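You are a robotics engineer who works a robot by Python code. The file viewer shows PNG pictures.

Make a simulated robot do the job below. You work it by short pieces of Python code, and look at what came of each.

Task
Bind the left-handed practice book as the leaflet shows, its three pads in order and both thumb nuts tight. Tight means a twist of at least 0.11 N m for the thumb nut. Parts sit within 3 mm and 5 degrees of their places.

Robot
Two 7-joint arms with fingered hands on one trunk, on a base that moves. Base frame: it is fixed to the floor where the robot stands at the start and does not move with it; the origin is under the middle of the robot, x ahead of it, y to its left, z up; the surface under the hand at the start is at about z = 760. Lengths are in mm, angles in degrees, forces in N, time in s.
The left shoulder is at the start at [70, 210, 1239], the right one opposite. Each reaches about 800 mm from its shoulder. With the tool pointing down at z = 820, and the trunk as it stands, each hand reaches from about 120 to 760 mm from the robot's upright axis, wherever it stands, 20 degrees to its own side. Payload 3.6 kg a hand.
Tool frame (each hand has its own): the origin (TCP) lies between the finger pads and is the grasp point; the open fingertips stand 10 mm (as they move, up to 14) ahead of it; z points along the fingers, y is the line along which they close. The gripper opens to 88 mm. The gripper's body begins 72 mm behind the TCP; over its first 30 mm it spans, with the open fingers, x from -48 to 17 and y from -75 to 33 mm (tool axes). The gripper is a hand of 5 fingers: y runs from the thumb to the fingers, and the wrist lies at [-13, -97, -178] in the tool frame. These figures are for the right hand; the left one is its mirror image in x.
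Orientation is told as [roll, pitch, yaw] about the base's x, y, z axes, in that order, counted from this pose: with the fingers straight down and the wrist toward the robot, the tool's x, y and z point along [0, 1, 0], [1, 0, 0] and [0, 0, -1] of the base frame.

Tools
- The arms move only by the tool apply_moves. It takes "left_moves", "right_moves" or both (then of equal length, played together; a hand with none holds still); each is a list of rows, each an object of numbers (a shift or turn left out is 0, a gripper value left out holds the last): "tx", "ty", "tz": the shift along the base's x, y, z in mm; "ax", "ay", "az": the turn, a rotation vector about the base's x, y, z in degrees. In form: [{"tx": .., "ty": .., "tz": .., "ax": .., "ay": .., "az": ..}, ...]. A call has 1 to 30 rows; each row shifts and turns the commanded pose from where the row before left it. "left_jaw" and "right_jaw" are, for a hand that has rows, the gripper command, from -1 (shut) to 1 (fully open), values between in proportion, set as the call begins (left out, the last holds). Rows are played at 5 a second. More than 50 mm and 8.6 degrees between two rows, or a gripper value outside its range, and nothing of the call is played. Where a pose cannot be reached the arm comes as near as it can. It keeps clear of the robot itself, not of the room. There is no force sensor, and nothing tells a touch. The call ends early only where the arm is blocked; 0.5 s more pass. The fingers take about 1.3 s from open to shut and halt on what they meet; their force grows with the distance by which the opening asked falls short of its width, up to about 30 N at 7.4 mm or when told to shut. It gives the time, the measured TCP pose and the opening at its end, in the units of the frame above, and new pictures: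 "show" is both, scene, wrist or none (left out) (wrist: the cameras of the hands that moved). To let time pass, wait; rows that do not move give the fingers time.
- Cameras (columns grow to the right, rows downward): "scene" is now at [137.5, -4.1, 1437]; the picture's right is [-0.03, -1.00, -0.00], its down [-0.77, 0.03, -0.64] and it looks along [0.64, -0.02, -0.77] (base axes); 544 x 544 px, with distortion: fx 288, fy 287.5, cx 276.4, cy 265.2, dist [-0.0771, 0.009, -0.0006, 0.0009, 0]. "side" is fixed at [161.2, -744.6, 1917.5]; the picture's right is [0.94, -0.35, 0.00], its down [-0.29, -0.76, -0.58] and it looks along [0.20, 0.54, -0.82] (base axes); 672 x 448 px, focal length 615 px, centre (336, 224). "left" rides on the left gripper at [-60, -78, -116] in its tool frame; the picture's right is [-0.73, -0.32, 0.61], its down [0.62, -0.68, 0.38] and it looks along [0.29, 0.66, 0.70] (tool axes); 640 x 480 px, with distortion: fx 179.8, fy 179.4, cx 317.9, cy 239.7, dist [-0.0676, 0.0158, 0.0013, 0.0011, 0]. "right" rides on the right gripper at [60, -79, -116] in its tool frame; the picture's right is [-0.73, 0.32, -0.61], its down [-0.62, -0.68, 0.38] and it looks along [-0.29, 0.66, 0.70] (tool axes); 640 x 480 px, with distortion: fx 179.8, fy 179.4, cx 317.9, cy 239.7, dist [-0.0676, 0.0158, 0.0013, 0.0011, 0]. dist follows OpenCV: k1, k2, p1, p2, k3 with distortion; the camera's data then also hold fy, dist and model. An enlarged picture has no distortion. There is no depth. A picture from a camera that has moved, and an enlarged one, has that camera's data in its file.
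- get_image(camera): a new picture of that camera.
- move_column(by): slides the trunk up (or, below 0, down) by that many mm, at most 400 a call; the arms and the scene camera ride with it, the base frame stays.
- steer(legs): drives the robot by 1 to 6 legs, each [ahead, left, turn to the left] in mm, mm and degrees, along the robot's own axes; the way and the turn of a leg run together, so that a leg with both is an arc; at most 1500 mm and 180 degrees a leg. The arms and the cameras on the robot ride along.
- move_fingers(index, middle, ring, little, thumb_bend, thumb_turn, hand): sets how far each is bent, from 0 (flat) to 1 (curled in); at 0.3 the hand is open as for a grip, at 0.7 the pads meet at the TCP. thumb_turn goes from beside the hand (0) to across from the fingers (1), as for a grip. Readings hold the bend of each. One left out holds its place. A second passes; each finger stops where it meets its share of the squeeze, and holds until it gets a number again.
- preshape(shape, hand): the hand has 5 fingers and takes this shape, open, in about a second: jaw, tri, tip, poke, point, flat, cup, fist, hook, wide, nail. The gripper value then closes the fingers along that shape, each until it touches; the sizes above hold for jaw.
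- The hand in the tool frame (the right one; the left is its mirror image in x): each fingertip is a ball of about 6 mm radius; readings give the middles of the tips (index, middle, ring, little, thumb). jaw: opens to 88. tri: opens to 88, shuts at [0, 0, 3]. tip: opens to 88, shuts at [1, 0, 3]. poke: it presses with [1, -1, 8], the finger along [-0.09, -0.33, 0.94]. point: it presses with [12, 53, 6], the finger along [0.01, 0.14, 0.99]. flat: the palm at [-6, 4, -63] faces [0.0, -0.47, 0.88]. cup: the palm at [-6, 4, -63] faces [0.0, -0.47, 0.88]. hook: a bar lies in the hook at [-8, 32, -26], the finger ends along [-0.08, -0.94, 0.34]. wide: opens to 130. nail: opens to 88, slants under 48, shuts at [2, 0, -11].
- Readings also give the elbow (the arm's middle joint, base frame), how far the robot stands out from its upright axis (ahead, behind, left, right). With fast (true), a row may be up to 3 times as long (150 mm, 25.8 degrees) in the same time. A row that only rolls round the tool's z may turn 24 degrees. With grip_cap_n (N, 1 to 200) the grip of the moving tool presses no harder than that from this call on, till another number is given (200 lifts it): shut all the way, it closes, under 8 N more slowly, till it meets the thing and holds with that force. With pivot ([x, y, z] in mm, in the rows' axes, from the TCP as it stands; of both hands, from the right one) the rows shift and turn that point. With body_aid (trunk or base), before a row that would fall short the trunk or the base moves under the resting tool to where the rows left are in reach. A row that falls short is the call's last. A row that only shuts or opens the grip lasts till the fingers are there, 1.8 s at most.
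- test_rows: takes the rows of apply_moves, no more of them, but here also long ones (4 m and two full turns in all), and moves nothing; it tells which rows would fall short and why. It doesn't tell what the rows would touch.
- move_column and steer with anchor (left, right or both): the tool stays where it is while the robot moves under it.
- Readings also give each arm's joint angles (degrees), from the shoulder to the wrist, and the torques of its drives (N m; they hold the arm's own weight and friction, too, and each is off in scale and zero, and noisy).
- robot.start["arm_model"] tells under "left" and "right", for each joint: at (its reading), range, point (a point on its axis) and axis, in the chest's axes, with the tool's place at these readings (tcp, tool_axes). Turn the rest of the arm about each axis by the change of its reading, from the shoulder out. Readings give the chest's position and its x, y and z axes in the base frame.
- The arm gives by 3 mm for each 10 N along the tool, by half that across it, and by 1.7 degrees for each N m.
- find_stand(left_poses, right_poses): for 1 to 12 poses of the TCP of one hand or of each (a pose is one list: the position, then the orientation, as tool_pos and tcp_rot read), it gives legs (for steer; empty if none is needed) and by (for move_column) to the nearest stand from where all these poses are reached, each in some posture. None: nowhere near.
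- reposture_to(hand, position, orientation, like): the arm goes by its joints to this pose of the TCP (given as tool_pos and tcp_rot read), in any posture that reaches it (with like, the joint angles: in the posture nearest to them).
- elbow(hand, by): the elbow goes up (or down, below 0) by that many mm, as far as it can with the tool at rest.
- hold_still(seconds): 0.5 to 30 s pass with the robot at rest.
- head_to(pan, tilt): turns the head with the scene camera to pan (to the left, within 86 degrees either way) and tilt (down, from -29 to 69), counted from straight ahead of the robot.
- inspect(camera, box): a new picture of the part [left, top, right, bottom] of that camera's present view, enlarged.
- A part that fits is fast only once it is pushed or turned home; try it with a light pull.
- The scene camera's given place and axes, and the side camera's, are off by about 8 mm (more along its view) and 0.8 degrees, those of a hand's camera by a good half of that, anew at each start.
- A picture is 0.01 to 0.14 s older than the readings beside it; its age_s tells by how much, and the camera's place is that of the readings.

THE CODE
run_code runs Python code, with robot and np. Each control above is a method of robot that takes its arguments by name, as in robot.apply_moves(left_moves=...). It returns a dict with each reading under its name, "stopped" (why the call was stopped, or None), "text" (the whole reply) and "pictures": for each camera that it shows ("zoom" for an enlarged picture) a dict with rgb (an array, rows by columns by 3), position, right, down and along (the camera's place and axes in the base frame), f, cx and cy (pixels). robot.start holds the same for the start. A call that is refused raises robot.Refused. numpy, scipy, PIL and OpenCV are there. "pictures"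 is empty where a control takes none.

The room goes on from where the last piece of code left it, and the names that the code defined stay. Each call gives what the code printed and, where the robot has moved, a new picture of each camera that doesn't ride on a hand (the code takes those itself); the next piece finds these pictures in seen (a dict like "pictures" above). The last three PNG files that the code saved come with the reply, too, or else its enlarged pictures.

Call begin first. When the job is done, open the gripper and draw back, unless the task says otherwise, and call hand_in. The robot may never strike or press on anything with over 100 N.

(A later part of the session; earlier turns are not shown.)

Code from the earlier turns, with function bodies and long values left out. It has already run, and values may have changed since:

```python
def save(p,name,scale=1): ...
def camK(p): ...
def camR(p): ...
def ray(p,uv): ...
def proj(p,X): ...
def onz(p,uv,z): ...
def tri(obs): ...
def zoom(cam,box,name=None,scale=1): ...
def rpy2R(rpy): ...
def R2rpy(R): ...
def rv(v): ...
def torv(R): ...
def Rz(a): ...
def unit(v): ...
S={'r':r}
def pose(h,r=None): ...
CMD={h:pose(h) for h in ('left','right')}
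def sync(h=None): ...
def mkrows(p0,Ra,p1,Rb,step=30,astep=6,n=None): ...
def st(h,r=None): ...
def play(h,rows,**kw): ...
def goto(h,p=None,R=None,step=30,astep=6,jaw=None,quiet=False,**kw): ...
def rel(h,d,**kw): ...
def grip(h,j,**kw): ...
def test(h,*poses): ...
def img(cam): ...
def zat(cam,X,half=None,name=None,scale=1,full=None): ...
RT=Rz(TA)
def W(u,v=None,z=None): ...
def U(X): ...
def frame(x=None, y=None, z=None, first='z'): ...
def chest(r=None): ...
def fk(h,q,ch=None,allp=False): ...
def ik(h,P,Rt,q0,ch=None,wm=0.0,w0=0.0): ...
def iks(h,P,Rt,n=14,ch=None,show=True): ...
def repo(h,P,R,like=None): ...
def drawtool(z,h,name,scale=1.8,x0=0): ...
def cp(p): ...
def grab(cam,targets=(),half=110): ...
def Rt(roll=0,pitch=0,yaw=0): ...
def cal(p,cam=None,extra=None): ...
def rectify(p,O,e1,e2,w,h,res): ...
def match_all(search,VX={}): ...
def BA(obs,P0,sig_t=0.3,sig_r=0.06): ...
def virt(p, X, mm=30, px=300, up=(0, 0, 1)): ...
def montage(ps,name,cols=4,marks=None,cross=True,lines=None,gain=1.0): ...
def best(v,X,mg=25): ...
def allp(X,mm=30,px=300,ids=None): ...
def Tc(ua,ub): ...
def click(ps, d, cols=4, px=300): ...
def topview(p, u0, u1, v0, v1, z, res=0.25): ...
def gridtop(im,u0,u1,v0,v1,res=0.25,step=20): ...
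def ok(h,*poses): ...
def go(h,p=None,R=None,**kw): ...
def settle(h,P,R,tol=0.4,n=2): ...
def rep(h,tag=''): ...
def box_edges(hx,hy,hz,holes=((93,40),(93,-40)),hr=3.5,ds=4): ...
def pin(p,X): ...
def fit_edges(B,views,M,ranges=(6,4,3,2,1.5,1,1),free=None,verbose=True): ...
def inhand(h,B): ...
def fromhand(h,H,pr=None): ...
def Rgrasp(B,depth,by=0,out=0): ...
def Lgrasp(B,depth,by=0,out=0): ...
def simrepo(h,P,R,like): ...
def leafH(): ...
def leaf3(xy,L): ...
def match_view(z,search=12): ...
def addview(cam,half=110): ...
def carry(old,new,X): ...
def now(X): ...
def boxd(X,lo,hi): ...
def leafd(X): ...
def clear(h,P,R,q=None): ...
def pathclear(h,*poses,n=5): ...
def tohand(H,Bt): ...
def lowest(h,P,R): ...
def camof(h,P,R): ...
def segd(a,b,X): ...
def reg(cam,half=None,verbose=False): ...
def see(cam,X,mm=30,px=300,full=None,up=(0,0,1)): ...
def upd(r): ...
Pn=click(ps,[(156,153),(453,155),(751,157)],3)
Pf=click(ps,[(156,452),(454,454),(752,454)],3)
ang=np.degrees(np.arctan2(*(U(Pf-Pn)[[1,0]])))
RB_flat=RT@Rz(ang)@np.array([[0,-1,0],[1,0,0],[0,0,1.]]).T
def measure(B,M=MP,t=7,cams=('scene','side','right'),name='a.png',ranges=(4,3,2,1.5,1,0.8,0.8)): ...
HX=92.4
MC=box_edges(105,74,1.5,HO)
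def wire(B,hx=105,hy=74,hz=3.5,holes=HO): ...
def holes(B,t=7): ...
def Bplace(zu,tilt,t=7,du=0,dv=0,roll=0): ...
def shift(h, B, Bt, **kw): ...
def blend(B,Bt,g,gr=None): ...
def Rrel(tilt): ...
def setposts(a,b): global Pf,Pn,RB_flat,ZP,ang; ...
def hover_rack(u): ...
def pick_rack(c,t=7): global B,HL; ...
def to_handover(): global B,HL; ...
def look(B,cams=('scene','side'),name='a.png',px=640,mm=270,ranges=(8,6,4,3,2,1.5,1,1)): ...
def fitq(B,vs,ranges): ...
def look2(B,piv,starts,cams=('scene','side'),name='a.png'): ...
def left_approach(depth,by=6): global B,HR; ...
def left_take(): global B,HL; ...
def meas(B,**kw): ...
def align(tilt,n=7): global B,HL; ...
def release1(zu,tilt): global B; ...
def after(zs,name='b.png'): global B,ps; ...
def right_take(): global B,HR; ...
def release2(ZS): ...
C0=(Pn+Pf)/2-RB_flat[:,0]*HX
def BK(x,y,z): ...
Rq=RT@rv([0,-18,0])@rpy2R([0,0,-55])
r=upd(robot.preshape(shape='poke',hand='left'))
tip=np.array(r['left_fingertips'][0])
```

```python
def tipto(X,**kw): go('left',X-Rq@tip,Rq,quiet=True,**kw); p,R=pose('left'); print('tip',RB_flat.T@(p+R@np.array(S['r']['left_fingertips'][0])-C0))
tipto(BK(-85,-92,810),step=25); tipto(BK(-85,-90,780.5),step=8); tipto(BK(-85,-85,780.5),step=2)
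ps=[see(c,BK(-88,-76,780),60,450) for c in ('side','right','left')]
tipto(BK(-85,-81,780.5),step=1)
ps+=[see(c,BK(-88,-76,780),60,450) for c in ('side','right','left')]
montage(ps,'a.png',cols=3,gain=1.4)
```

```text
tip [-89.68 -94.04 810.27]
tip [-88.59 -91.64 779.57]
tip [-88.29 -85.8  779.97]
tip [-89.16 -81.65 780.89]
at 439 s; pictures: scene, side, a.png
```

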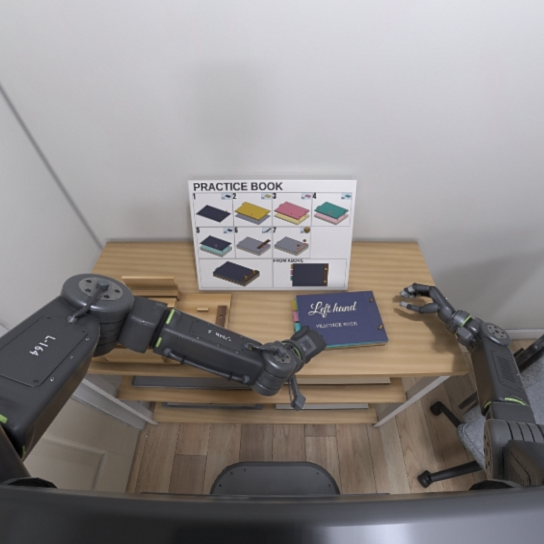

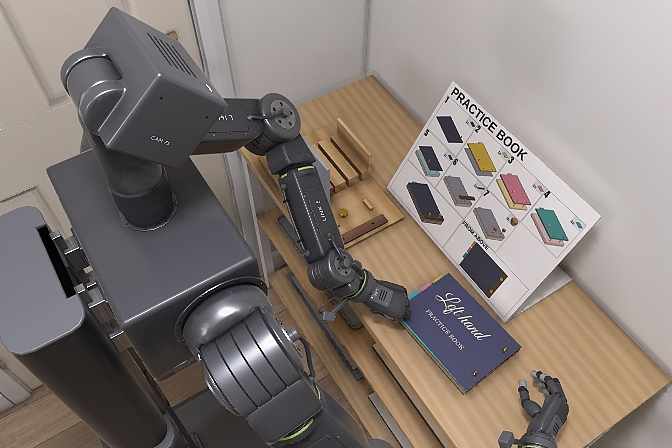

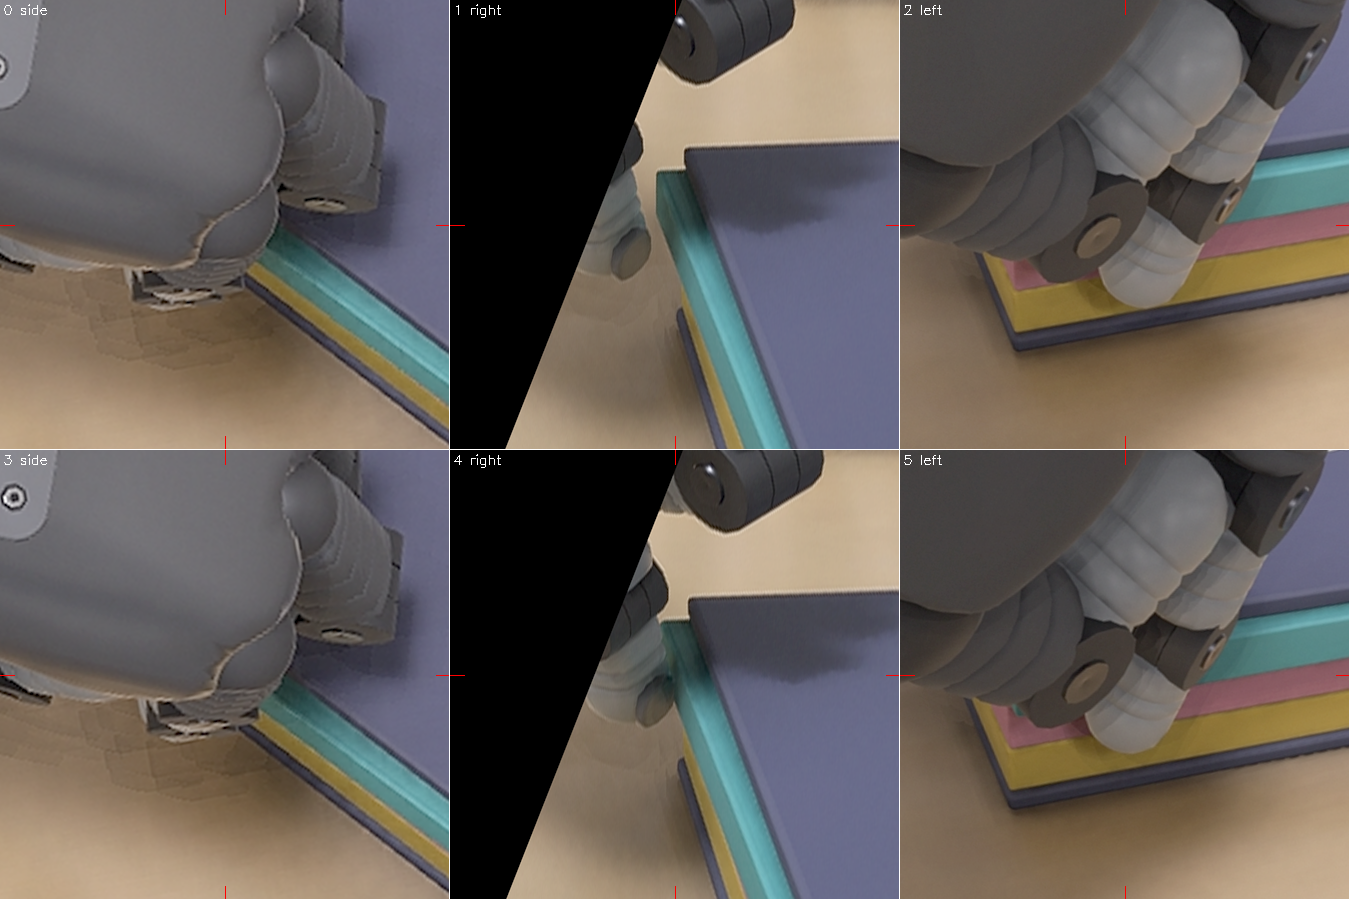

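```python
tipto(BK(-85,-79,780.5),step=1)
ps=[see(c,BK(-88,-76,780),60,450) for c in ('side','right','left')]
tipto(BK(-85,-92,782),step=4); tipto(BK(-110,-100,850),step=20)
for c in ('scene','right'): reg(c)
ps+=[see(c,BK(-95,-76,775),60,450) for c in ('side','right','left')]
montage(ps,'a.png',cols=3,gain=1.4)
vs=[see(c,W(503,-430,775),270,800) for c in ('scene','side','right')]
B=fit_edges(Bplace(784,0,3),vs,MC,ranges=(3,2,1.5,1,1)); print(RB_flat.T@(B[0]-C0),torv(B[1]@RB_flat.T))
```

```text
tip [-90.29 -80.86 779.95]
tip [-89.28 -91.44 780.99]
tip [-113.56  -99.45  848.99]
fit n 853 inl 0.82 med 0.14 centre [ 502.05 -431.51  785.51] bx [ 0.06 -1.    0.  ] by [1.   0.06 0.01]
[  0.36   0.99 785.51] [ 0.1  -0.4  -0.47]
at 442 s; pictures: scene, side, a.png
```

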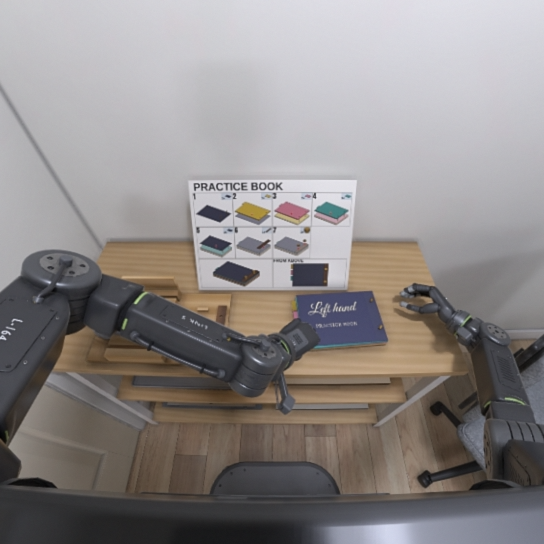

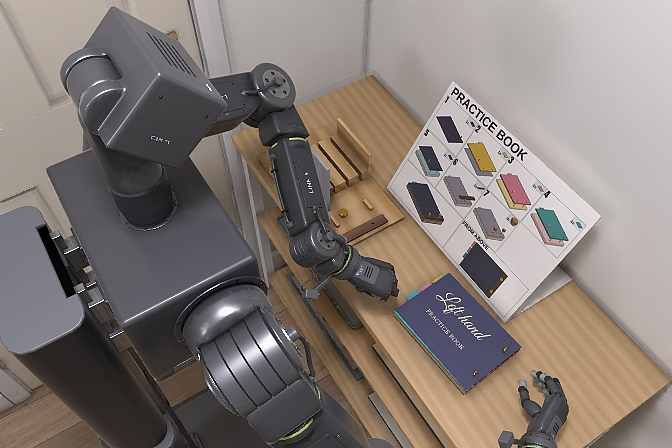

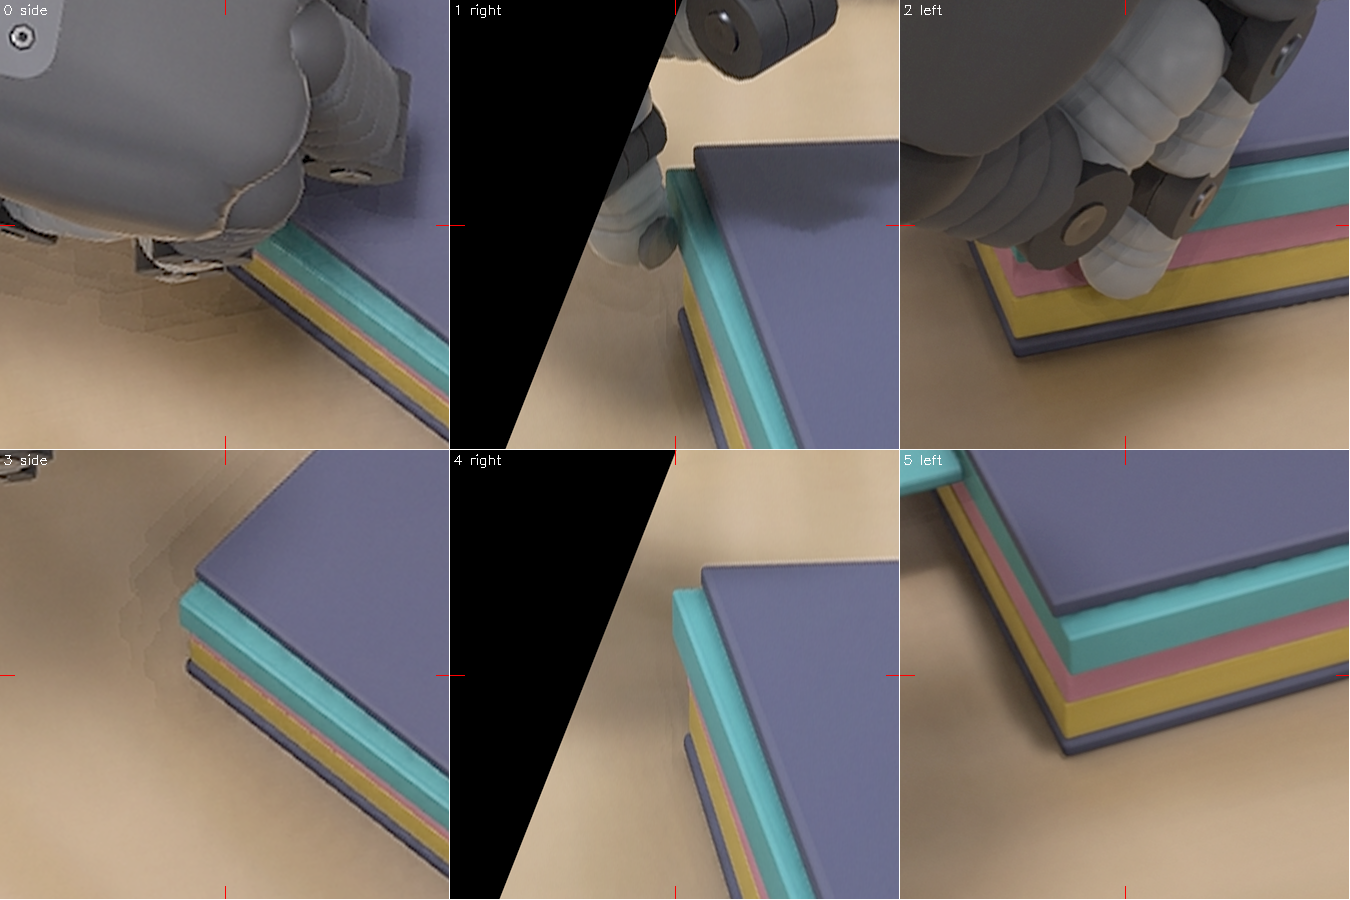

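```python
go('left',W(440,-260,930),Rt(0,-5,-20),step=30,astep=8)
go('left',W(470,-70,1000),Rt(0,-5,0),step=30,astep=8)
for c in ('scene','left'): reg(c,verbose=True)
vs=[see(c,W(470,-110,775),200,640) for c in ('scene','side','left')]
im=[gridtop(topview(v['src'],380,590,-160,-30,776),380,590,-160,-30) for v in vs]
save(np.hstack(im),'a.png')
```

```text
left pos [485.0, -164.2, 928.6] rpy [-0.1, -5.0, -8.5] w 0.0 q [73.6, 30.1, -102.5, 122.5, 23.8, -73.6, 85.8] elb [316.0, 145.8, 1153.3] t 443.9 
left pos [476.9, 25.8, 997.7] rpy [-0.2, -4.9, 12.0] w 0.0 q [81.8, 62.3, -97.1, 132.9, 35.4, -71.9, 81.8] elb [192.0, 250.0, 1213.7] t 445.8 
scene 74 [-0.02 -0.   -0.01 -0.07 -0.14 -0.08]
left 52 [-0.01 -0.07 -0.01 -0.32 -0.03  0.77]
at 446 s; pictures: scene, side, a.png
```

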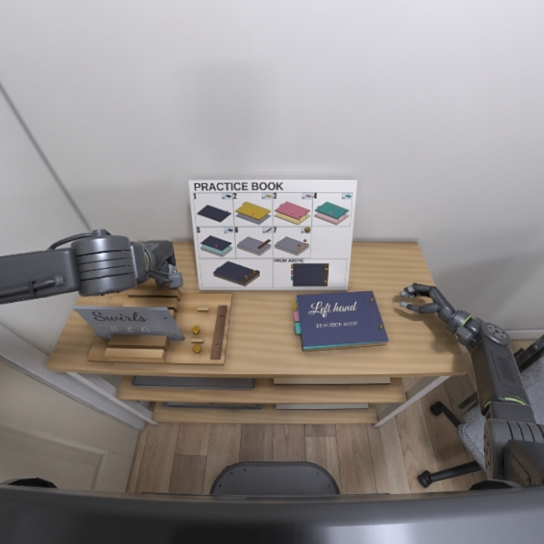

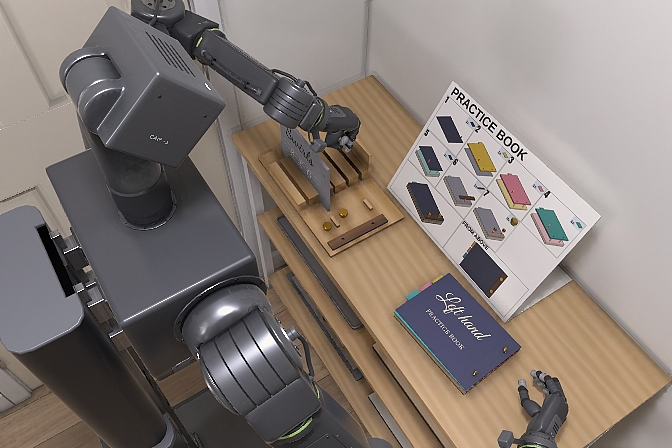

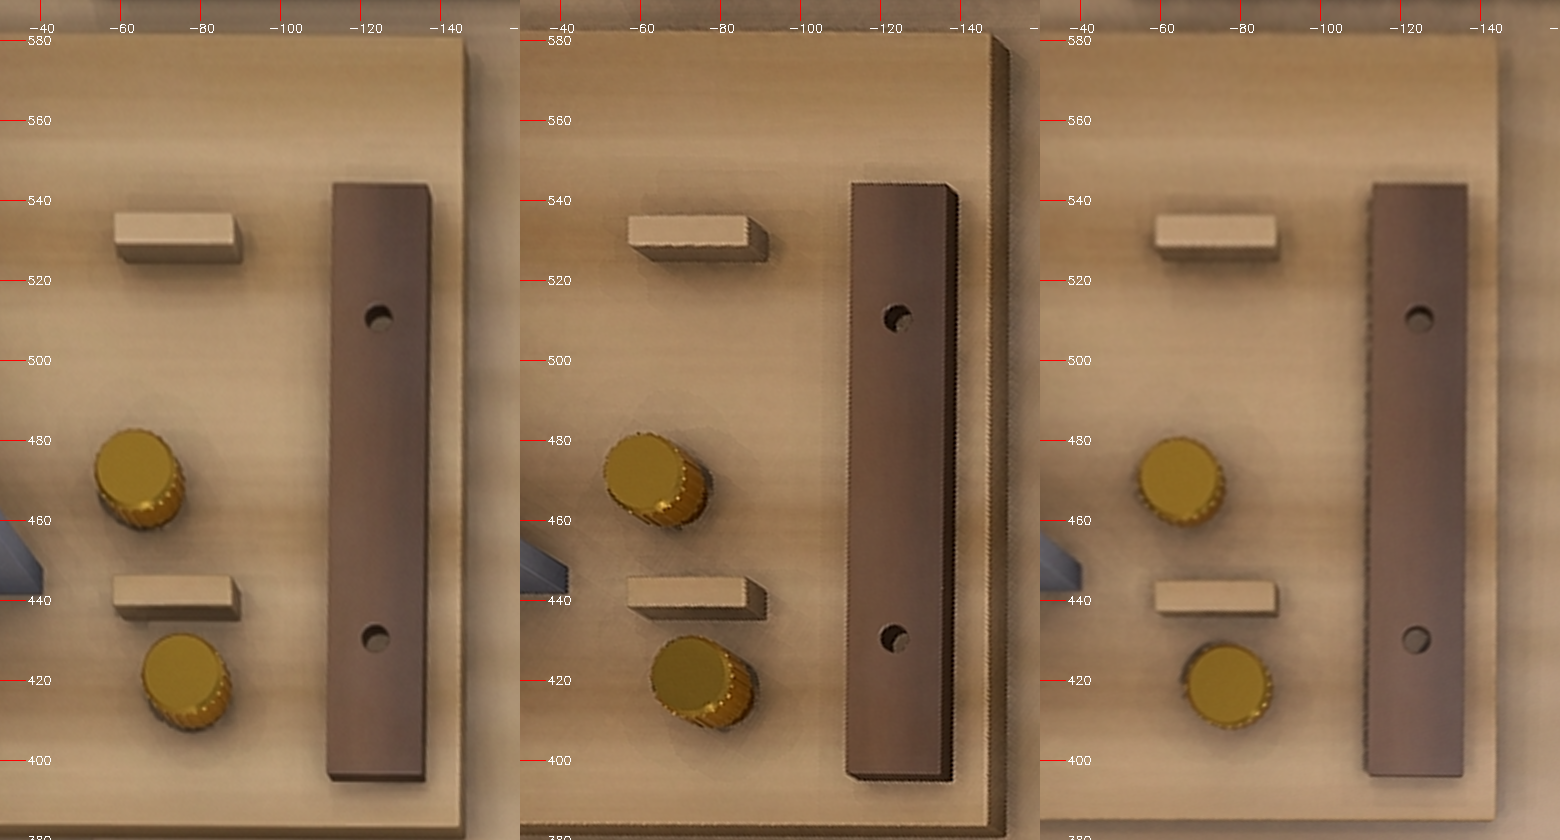

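```python
SH=((0,40),(0,-40)); RS0=RT@Rz(-0.6)@np.array([[0,-1,0],[1,0,0],[0,0,1.]]).T
vs=[see(c,W(470,-124,775),170,900) for c in ('scene','side','left')]
for t in (4,5,6,7):
    MS=box_edges(12,74,t/2,SH,ds=2); Bs=fit_edges((W(470.3,-124.2,776-t/2),RS0),vs,MS,ranges=(1.5,1,.8,.6)); print(t,Bs[0][2]+t/2,Bs[0][2]-t/2)
go('right',CMD['right'][0]+[0,0,130],quiet=True)
go('right',W(480,-420,1000),Rt(0,0,70),step=35,astep=8)
r=upd(robot.preshape(shape='nail',hand='right')); print(r['right_fingertips'],r['right_grip_width'])
for j in (0.09,-0.2,-0.45,-0.6): grip('right',j)
p,R=pose('right')
ps=[see(c,p,80,450) for c in ('scene','side','right','left')]; montage(ps,'a.png',marks=[p+R@t for t in S['r']['right_fingertips']]+[p])
```

```text
fit n 811 inl 0.98 med 0.07 centre [ 469.82 -124.49  774.93] bx [-0.01 -1.    0.01] by [ 1.   -0.01 -0.  ]
4 776.9266936098331 772.9266936098331
fit n 811 inl 0.99 med 0.07 centre [ 469.99 -124.43  774.28] bx [-0.01 -1.    0.01] by [ 1.   -0.01 -0.  ]
5 776.7793547339961 771.7793547339961
fit n 819 inl 0.98 med 0.12 centre [ 470.01 -124.43  773.96] bx [-0.01 -1.    0.01] by [ 1.   -0.01 -0.01]
6 776.9571750534461 770.9571750534461
fit n 819 inl 0.91 med 0.09 centre [ 469.91 -124.44  773.42] bx [-0.01 -1.    0.01] by [ 1.   -0.01 -0.  ]
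7 776.9177677767638 769.9177677767638
right pos [553.2, -313.6, 999.5] rpy [0.0, 0.2, 81.7] w 13.6 q [42.8, 49.6, -40.8, 111.0, 81.1, -74.4, -25.0] elb [372.9, -630.4, 1101.3] t 450.8 
[[-0.2, 49.3, 1.8], [-6.8, -2.9, -38.6], [-20.9, -6.0, -43.7], [-31.0, -7.2, -47.8], [0.3, -49.7, 2.4]] 78.3
right width 47.9 bend [0.55, 0.93, 0.95, 0.96, 0.38, 1.0] tips [[1.1, 29.4, -10.4], [-6.2, -2.5, -39.7], [-20.4, -6.1, -46.5], [-30.7, -7.0, -52.4], [0.1, -30.2, -11.1]]
right width 36.0 bend [0.63, 0.93, 0.95, 0.96, 0.42, 1.0] tips [[0.1, 22.3, -10.4], [-6.2, -2.5, -39.7], [-20.8, -6.0, -47.5], [-30.7, -7.0, -52.4], [1.1, -23.4, -12.1]]
right width 23.8 bend [0.7, 0.93, 0.95, 0.96, 0.5, 1.0] tips [[1.7, 18.2, -11.1], [-6.2, -2.5, -39.7], [-22.0, -5.9, -45.6], [-30.7, -7.0, -52.4], [1.8, -18.0, -11.4]]
right width 17.6 bend [0.72, 0.93, 0.95, 0.96, 0.5, 1.0] tips [[2.2, 13.5, -11.0], [-6.2, -2.5, -39.7], [-20.6, -5.8, -47.6], [-30.7, -7.0, -52.4], [1.7, -15.4, -12.5]]
at 457 s; pictures: scene, side, a.png
```

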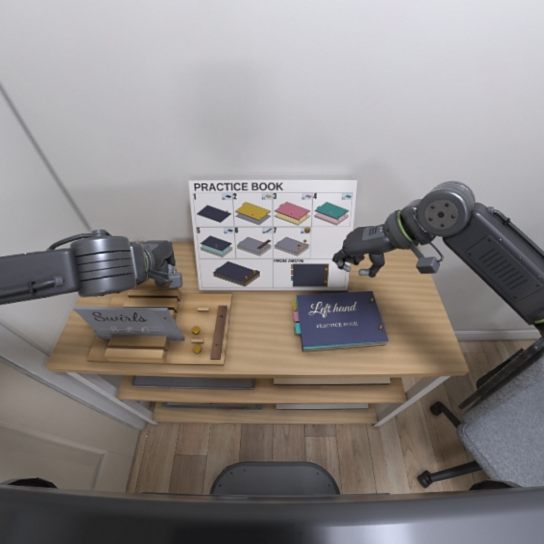

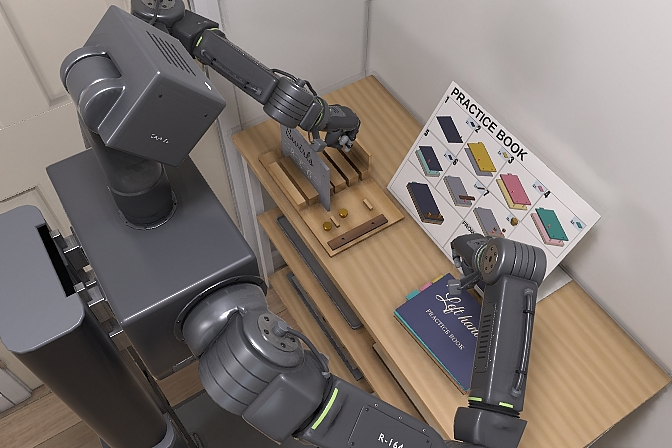

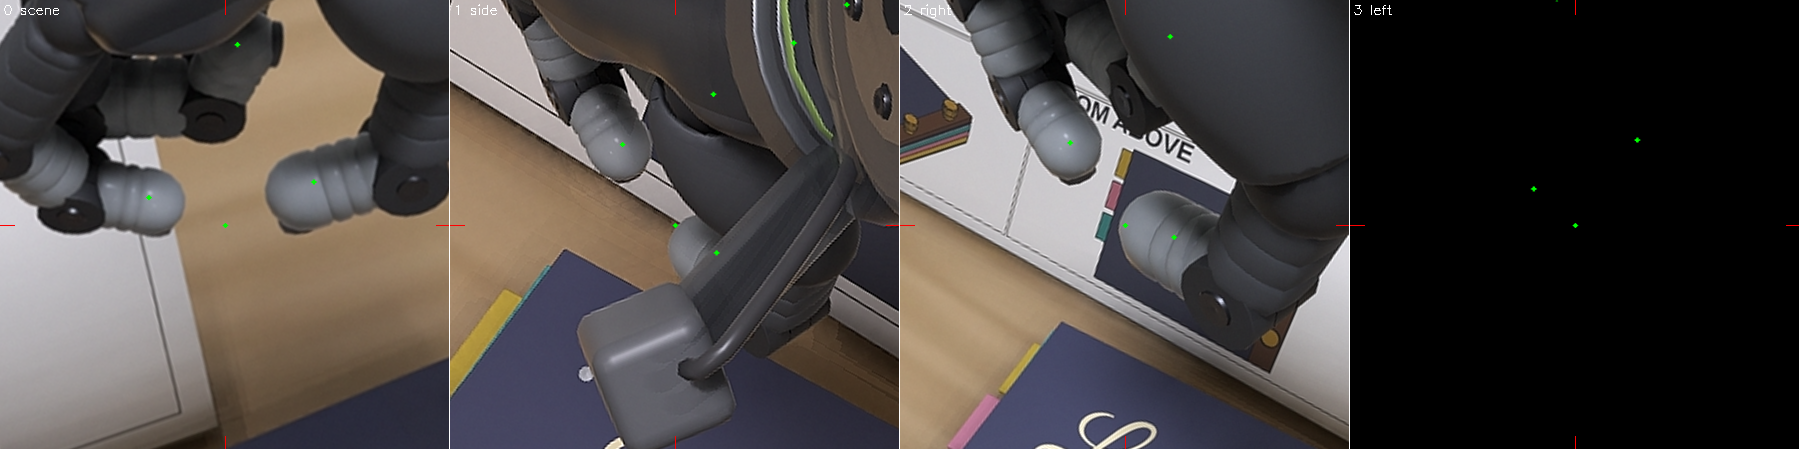

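```python
MS=box_edges(12,74,2.5,SH,ds=2); Bs=fit_edges((W(470,-124.4,774.2),RS0),vs,MS,ranges=(1,.8,.6))
go('left',W(480,10,1020),Rt(0,-5,0),quiet=True)
upd(robot.preshape(shape='tri',hand='right')); grip('right',-0.28)
Rs=Rt(0,0,90-0.6); Ps=Bs[0].copy()
T=[(Ps+[0,0,110],Rs),(Ps+[0,0,25],Rs)]
pathclear('right',*T); ok('right',*T)
go('right',*T[0],step=30); go('right',*T[1],step=15); rep('right')
p,R=pose('right'); tips=[p+R@t for t in S['r']['right_fingertips']]; print([U(t).round(1) for t in tips])
montage([see(c,Ps+[0,0,12],100,480) for c in ('scene','side','right','left')],'a.png',marks=tips)
```

```text
fit n 811 inl 0.99 med 0.07 centre [ 469.98 -124.44  774.29] bx [-0.01 -1.    0.01] by [ 1.   -0.01 -0.  ]
right width 31.2 bend [0.56, 0.55, 0.95, 0.96, 0.56, 1.0] tips [[7.2, 20.9, 4.1], [-8.0, 22.4, 3.2], [-20.6, -5.8, -47.6], [-30.7, -7.0, -52.4], [-0.5, -22.0, 3.3]]
right clear {'table': (58, 7), 'rack': (38, 7), 'tray': (34, 7)} q [ 48.   1. -74.  60.  72. -51. -43.]
right pos [484.4, -26.8, 884.6] rpy [0.0, 0.2, 101.2] w 30.8 q [51.0, 4.6, -67.7, 76.0, 66.2, -62.8, -31.6] elb [408.9, -395.7, 1056.6] t 465.1 
right pos [484.1, -26.4, 798.4] rpy [0.1, 0.2, 101.2] w 30.8 q [46.1, 0.9, -70.5, 61.8, 67.8, -53.3, -43.0] elb [385.8, -379.7, 1033.9] t 466.8 
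 meas [ 468.9 -123.2  798.4] cmd [ 469.98 -124.44  799.29] d [-1.07  1.23 -0.89] rot [-0.2  0.1  0.2] q [46.1, 0.9, -70.5, 61.8, 67.8, -53.3, -43.0] 466.8
[array([ 460.9, -102.2,  794.4]), array([ 477.1, -100.9,  795.1]), array([ 489.5, -129. ,  846. ]), array([ 499.6, -130.2,  850.8]), array([ 469.2, -145.2,  795.2])]
at 467 s; pictures: scene, side, a.png
```

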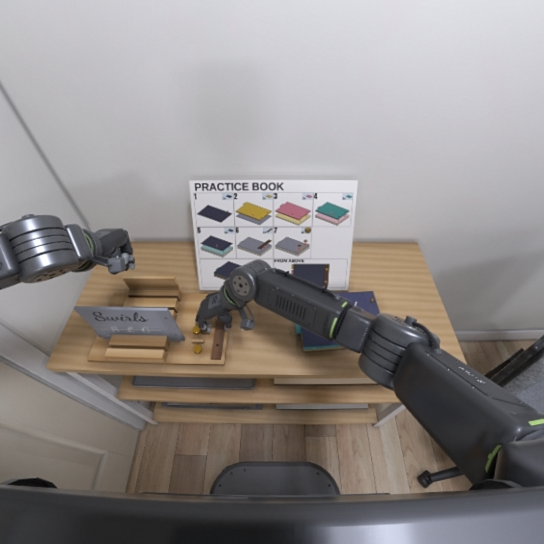

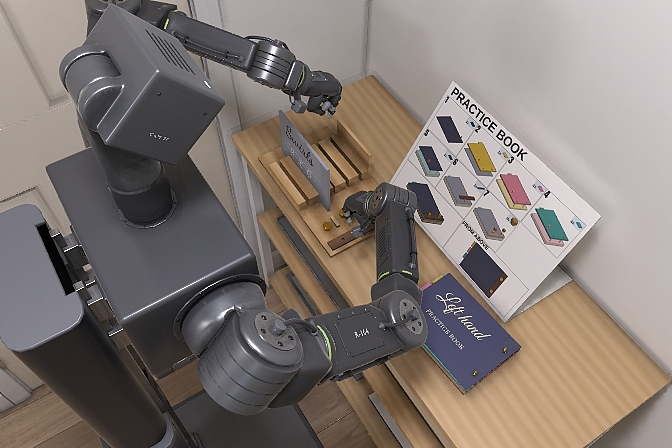

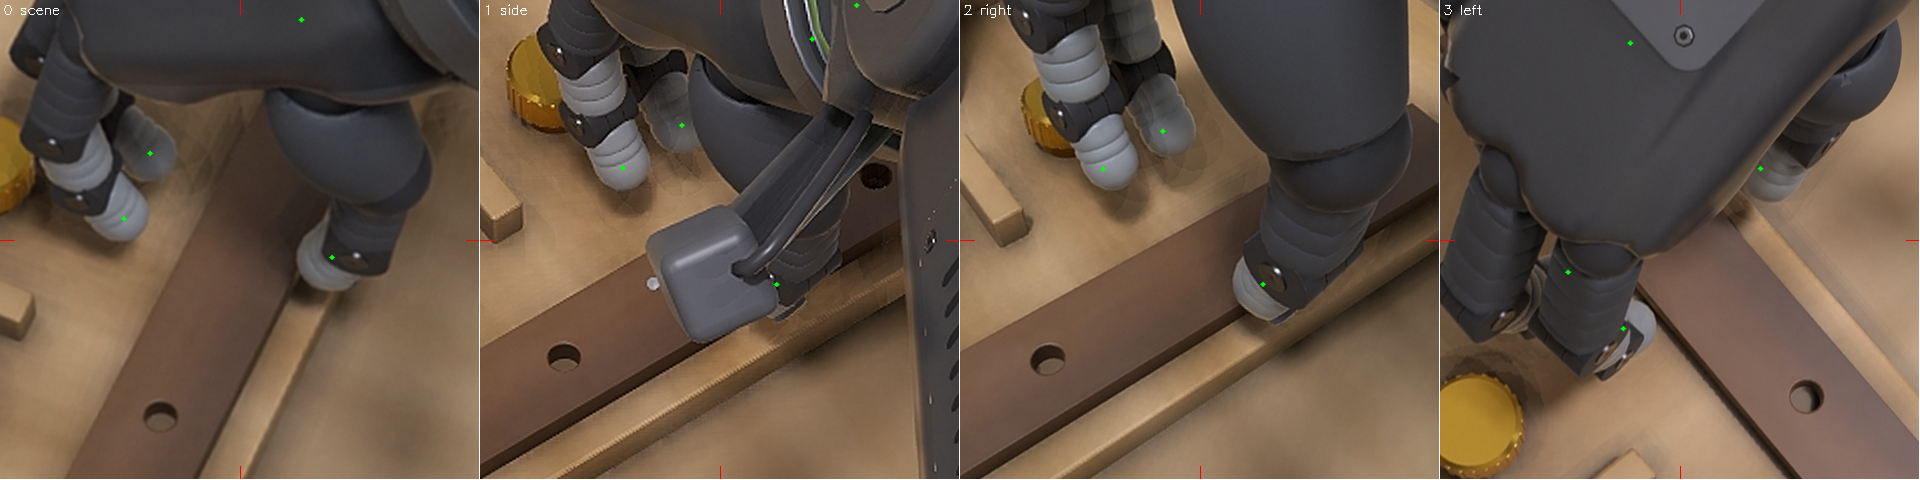

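```python
go('right',np.r_[(Ps+W(0.5,-0.5,0))[:2],780.3],Rs,step=4); rep('right')
p,R=pose('right'); print([U(p+R@t).round(1) for t in S['r']['right_fingertips']])
grip('right',-1,grip_cap_n=10); upd(robot.hold_still(seconds=0.5))
ps=[see(c,Ps+[0,0,4],100,480) for c in ('scene','side','right','left')]
HSr=inhand('right',Bs)
go('right',CMD['right'][0]+[0,0,20],step=5); print(S['r']['right_fingertips'])
ps+=[see(c,Ps+[0,0,24],100,480) for c in ('scene','side','right','left')]
montage(ps,'a.png')
```

```text
right pos [485.8, -28.2, 780.7] rpy [0.1, 0.1, 101.2] w 30.8 q [45.0, -0.6, -70.3, 57.4, 68.7, -51.4, -46.7] elb [382.0, -370.7, 1031.6] t 468.2 
 meas [ 470.21 -125.31  780.7 ] cmd [ 470.48 -124.94  780.3 ] d [-0.27 -0.37  0.4 ] rot [-0.1  0.1  0.2] q [45.0, -0.6, -70.3, 57.4, 68.7, -51.4, -46.7] 468.2
[array([ 462.2, -104.3,  776.8]), array([ 478.4, -103. ,  777.4]), array([ 490.8, -131.2,  828.3]), array([ 500.9, -132.4,  833.1]), array([ 470.5, -147.3,  777.4])]
right width 20.1 bend [0.61, 0.62, 0.98, 0.99, 0.6, 1.0] tips [[7.4, 14.4, 3.5], [-7.5, 14.8, 3.3], [-21.4, -6.3, -51.2], [-29.9, -7.3, -56.1], [-0.2, -15.0, 2.2]]
right pos [484.9, -27.8, 798.4] rpy [0.0, 0.2, 101.2] w 0.1 q [46.0, 1.1, -70.2, 62.2, 67.6, -53.6, -42.9] elb [385.8, -379.5, 1037.2] t 471.6 
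[[8.3, 5.2, 3.2], [-6.8, 6.0, 3.3], [-21.1, -6.5, -47.1], [-31.1, -6.8, -52.1], [0.1, -5.8, 3.3]]
at 472 s; pictures: scene, side, a.png
```

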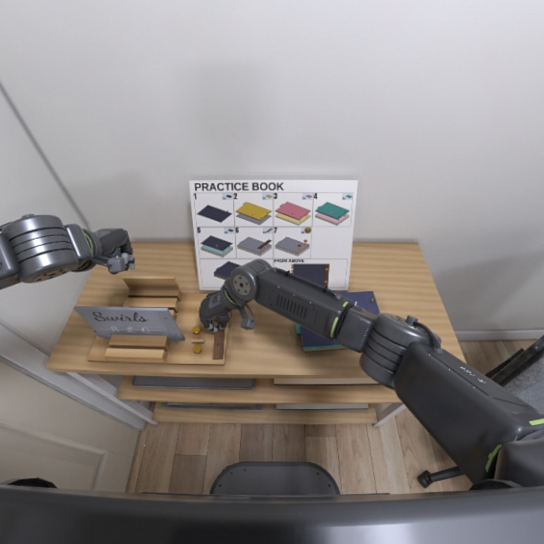

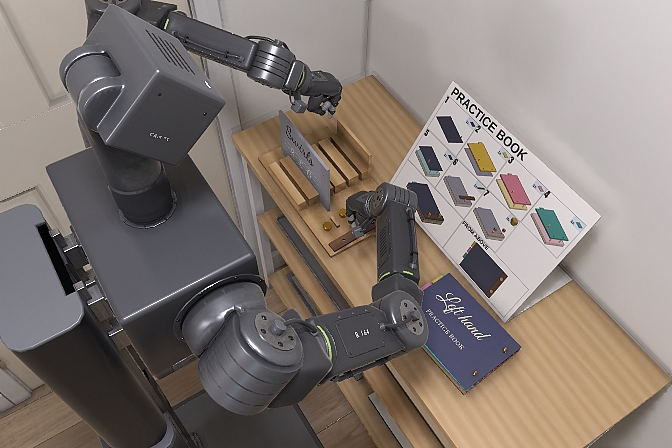

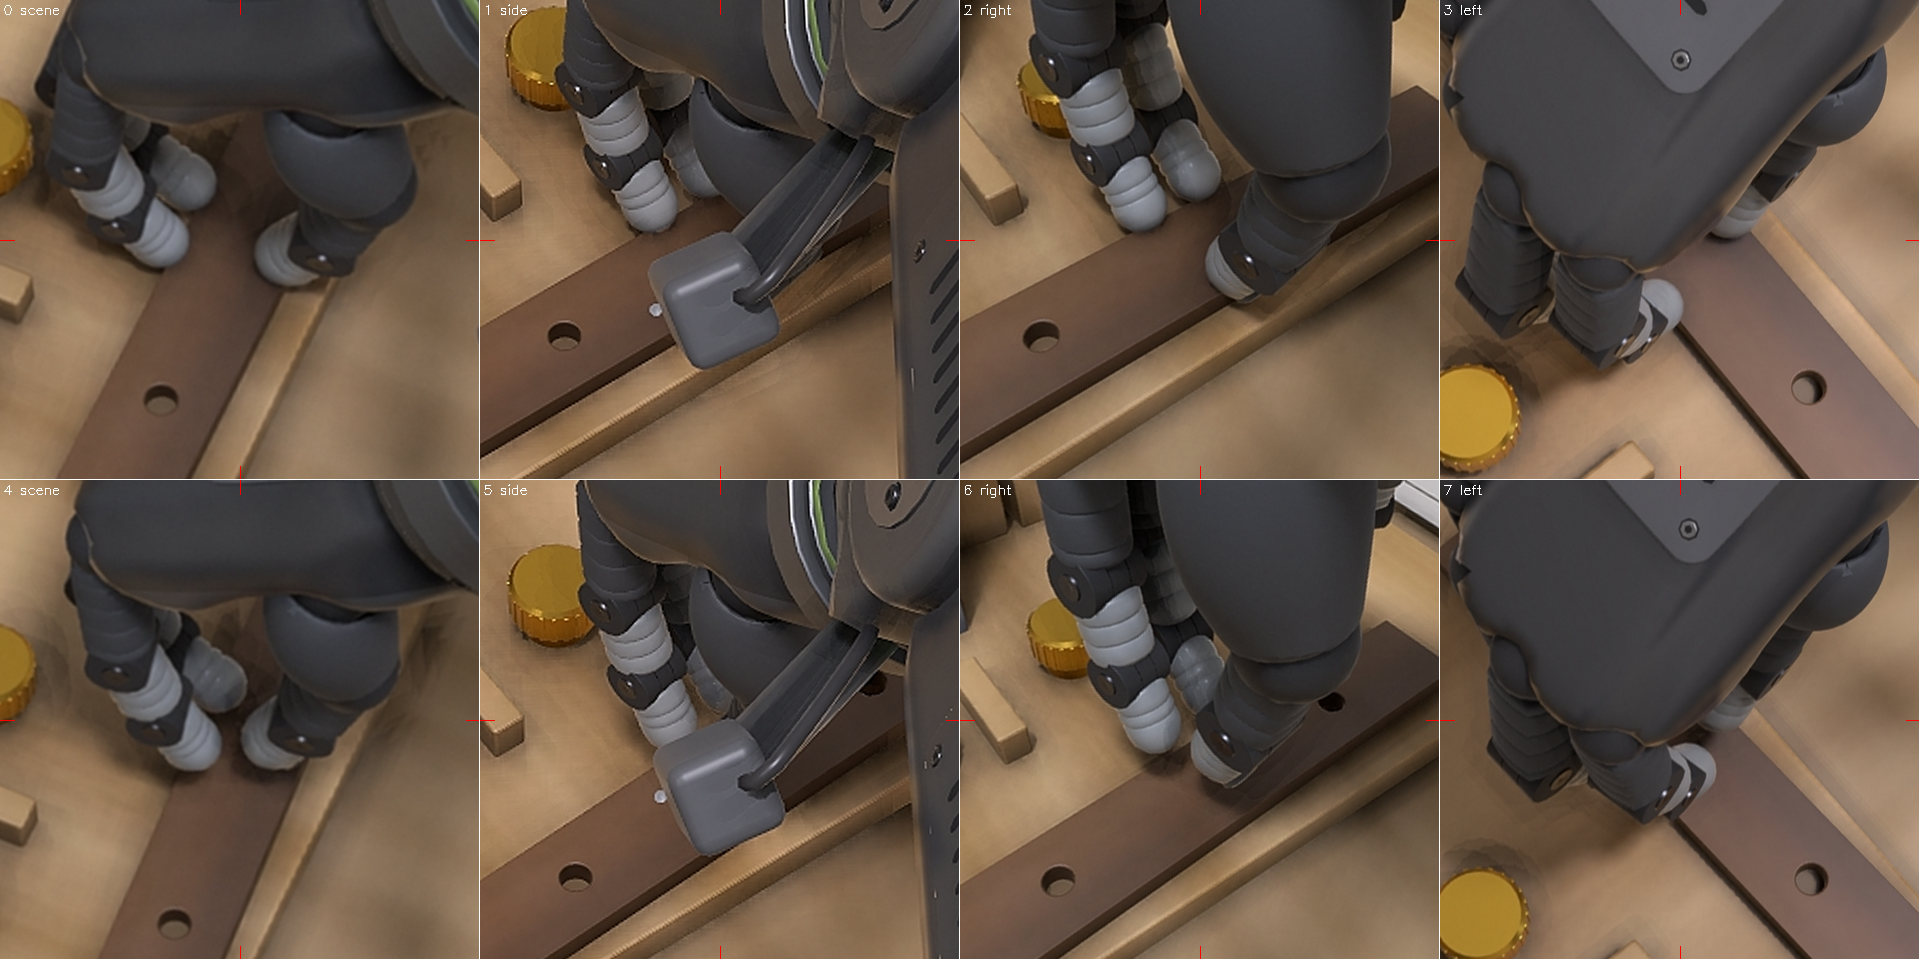

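```python
go('right',Ps+[0,0,50],Rs,quiet=True)
upd(robot.preshape(shape='nail',hand='right')); grip('right',-0.25,grip_cap_n=200)
go('right',np.r_[(Ps+W(1,1.5,0))[:2],780],Rs,step=8); rep('right')
p,R=pose('right'); tips=[p+R@t for t in S['r']['right_fingertips']]; print([U(t).round(1) for t in tips])
for c in ('scene','left','right'): reg(c)
vs=[see(c,W(470,-124,775),170,900) for c in ('scene','side','left')]; Bs=fit_edges(Bs,vs,MS,ranges=(2,1.5,1,.8,.6))
ps=[see(c,Ps+[0,0,12],80,480) for c in ('scene','side','right','left')]
montage(ps,'a.png',marks=tips,gain=1.3)
```

```text
right width 34.1 bend [0.64, 0.93, 0.95, 0.96, 0.44, 1.0] tips [[0.6, 22.7, -11.1], [-8.2, -3.2, -39.0], [-21.2, -6.4, -46.6], [-29.7, -7.3, -52.2], [1.7, -23.3, -12.6]]
right pos [485.0, -25.1, 780.1] rpy [0.0, 0.2, 101.2] w 33.7 q [44.7, -1.1, -69.7, 56.7, 68.2, -51.6, -47.1] elb [378.4, -369.2, 1029.3] t 477.4 
 meas [ 470.05 -122.11  780.1 ] cmd [ 470.98 -122.94  780.  ] d [-0.93  0.83  0.1 ] rot [-0.2  0.   0.2] q [44.7, -1.1, -69.7, 56.7, 68.2, -51.6, -47.1] 477.4
[array([469.6, -99.4, 791.1]), array([ 478.7, -125.7,  820.5]), array([ 491.2, -128.5,  826.7]), array([ 499.7, -129.4,  832.3]), array([ 468.2, -145.4,  792.8])]
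right no reg 0
fit n 618 inl 0.77 med 0.18 centre [ 470.52 -125.1   773.47] bx [ 0.04 -1.    0.02] by [ 1.    0.04 -0.02]
at 477 s; pictures: scene, side, a.png
```

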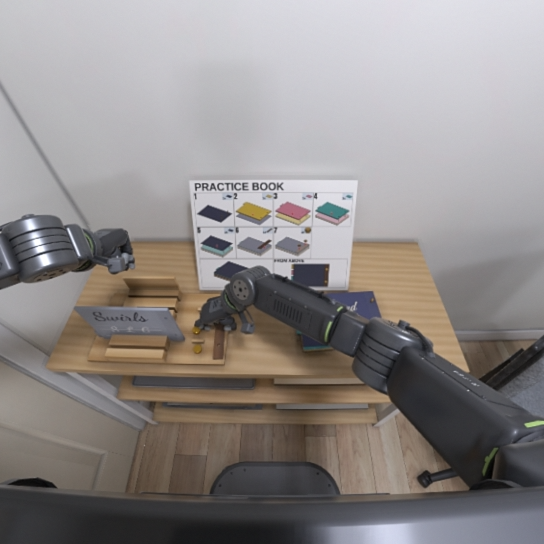

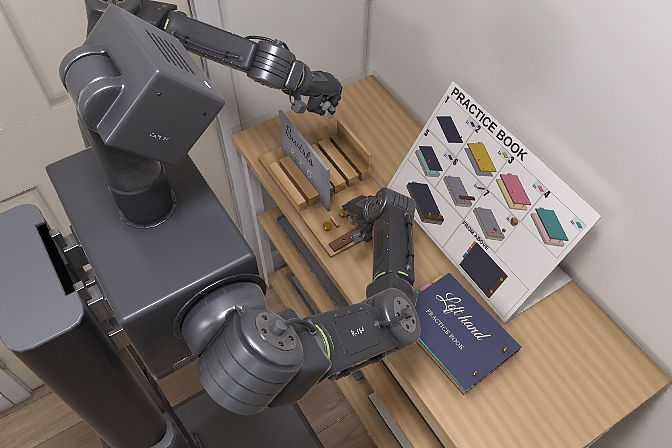

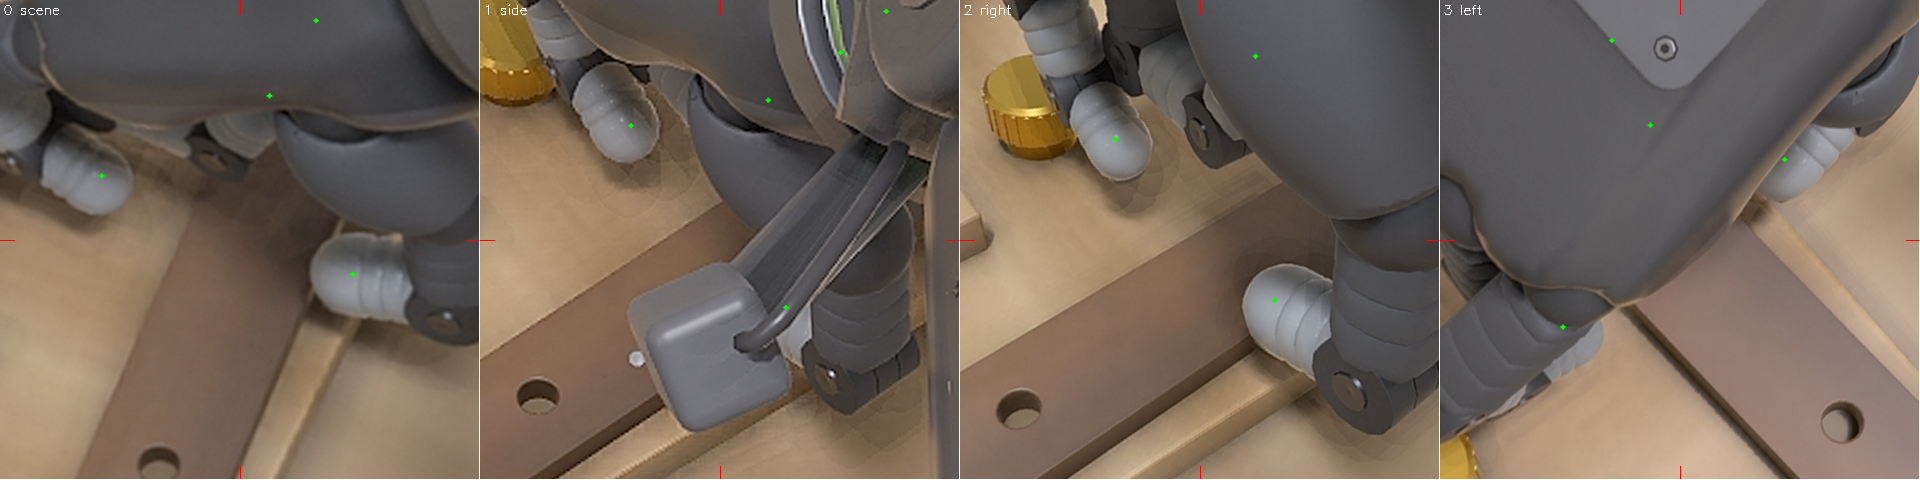

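```python
Rs=Rt(0,0,92.0); Pg=W(471.5,-123.0,0)
go('right',Pg+[0,0,776],Rs,step=3,quiet=True); grip('right',-0.3)
for z in (771,769,767.5,766.5):
    go('right',Pg+[0,0,z],Rs,step=2,quiet=True); upd(robot.hold_still(seconds=0.5))
    p,R=pose('right'); t=S['r']['right_fingertips']; print(z,U(p),t[0],t[4],S['r']['right_joint torques'])
ps=[see(c,Ps+[0,0,2],70,480) for c in ('scene','side','right','left')]
montage(ps,'a.png',gain=1.3)
```

```text
right width 30.1 bend [0.66, 0.93, 0.95, 0.96, 0.47, 1.0] tips [[0.9, 21.0, -10.1], [-8.5, -3.3, -39.5], [-21.2, -6.3, -47.0], [-31.4, -7.2, -52.1], [1.0, -21.6, -11.1]]
771 [ 470.36 -123.09  769.2 ] [0.9, 21.0, -10.1] [1.8, -21.5, -10.8] [12.14, -3.24, 3.41, 3.5, 0.27, 0.22, 0.03]
769 [ 470.77 -122.56  767.5 ] [0.9, 21.0, -10.1] [1.8, -21.5, -10.8] [12.52, -3.07, 3.71, 3.0, 0.3, 0.25, 0.0]
767.5 [ 471.04 -123.74  766.  ] [0.9, 21.0, -10.1] [1.8, -21.5, -10.8] [12.69, -3.13, 3.65, 3.01, 0.29, 0.23, 0.0]
766.5 [ 470.22 -122.25  765.  ] [1.1, 21.4, -11.6] [1.8, -21.5, -10.8] [11.94, -2.89, 3.04, 2.74, 0.11, 0.18, 0.01]
at 484 s; pictures: scene, side, a.png
```

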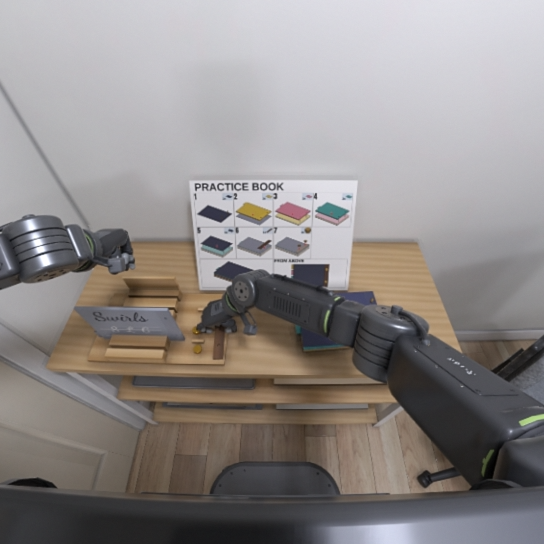

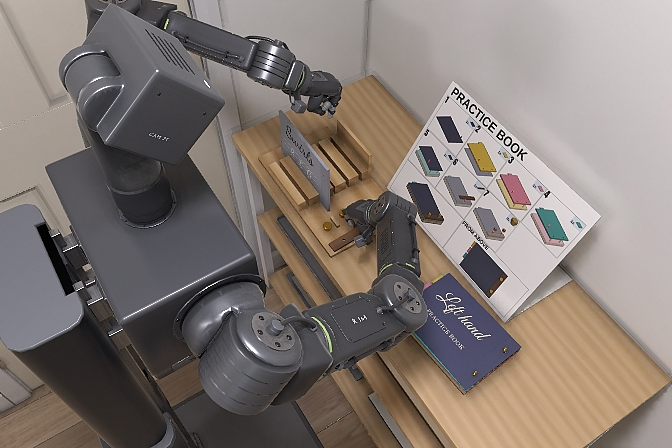

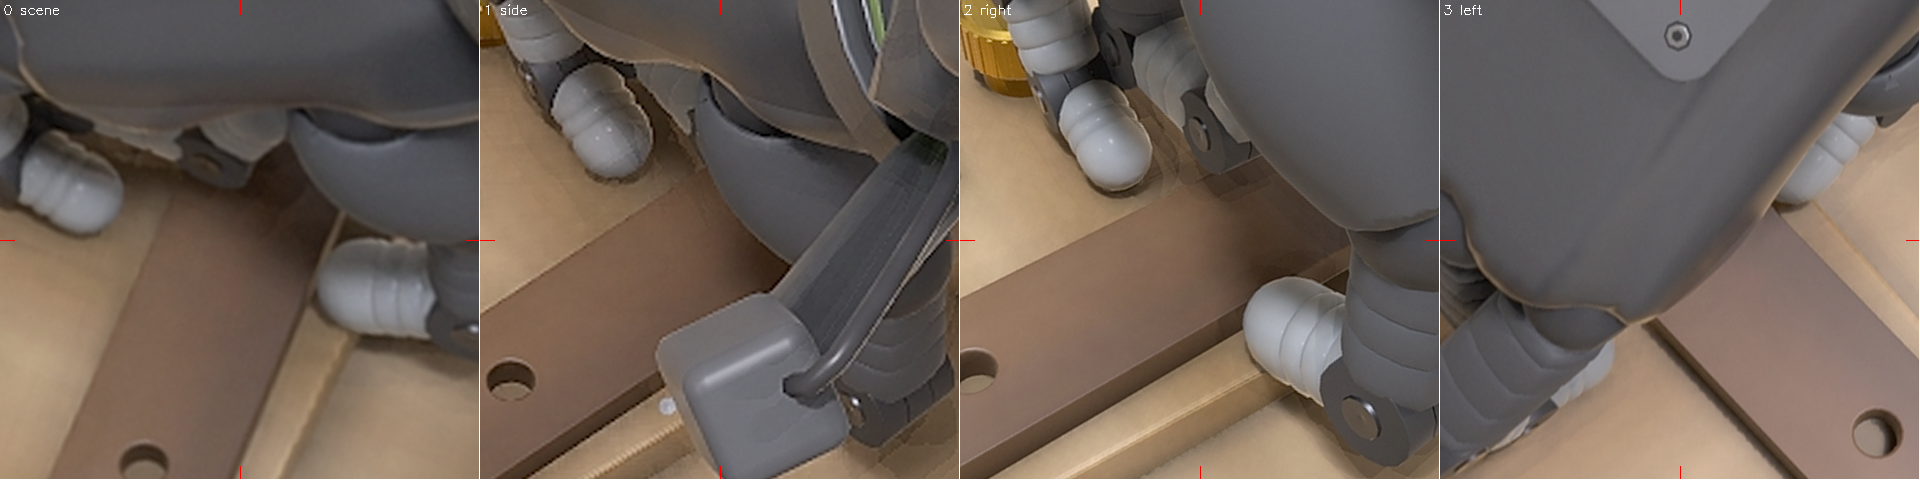

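```python
grip('right',-1,grip_cap_n=5); upd(robot.hold_still(seconds=0.5)); print(S['r']['right_fingertips'],S['r']['right_grip_width'])
ps=[see(c,Ps+[0,0,2],100,480) for c in ('scene','side','right','left')]
HSr=inhand('right',Bs)
go('right',CMD['right'][0]+[0,0,24],step=8); print(S['r']['right_fingertips'])
ps+=[see(c,Ps+[0,0,24],160,480) for c in ('scene','side','right','left')]
montage(ps,'a.png')
```

```text
right width 22.9 bend [0.71, 0.93, 0.95, 0.96, 0.5, 1.0] tips [[2.4, 16.0, -11.1], [-8.4, -2.8, -39.4], [-20.7, -7.0, -45.9], [-31.4, -7.2, -52.1], [1.8, -18.6, -12.5]]
[[2.4, 16.0, -11.1], [-7.3, -3.3, -45.6], [-20.9, -6.5, -50.6], [-30.3, -6.6, -54.5], [2.6, -17.6, -11.6]] 20.7
right pos [485.3, -25.5, 790.7] rpy [0.1, -0.2, 103.8] w 19.6 q [52.9, 0.8, -83.6, 57.3, 82.5, -45.8, -47.1] elb [404.2, -371.7, 1058.2] t 486.5 
[[2.3, 14.5, -11.2], [-6.6, -1.8, -47.9], [-21.3, -4.2, -53.9], [-30.8, -5.6, -57.9], [2.6, -17.6, -11.6]]
at 486 s; pictures: scene, side, a.png
```

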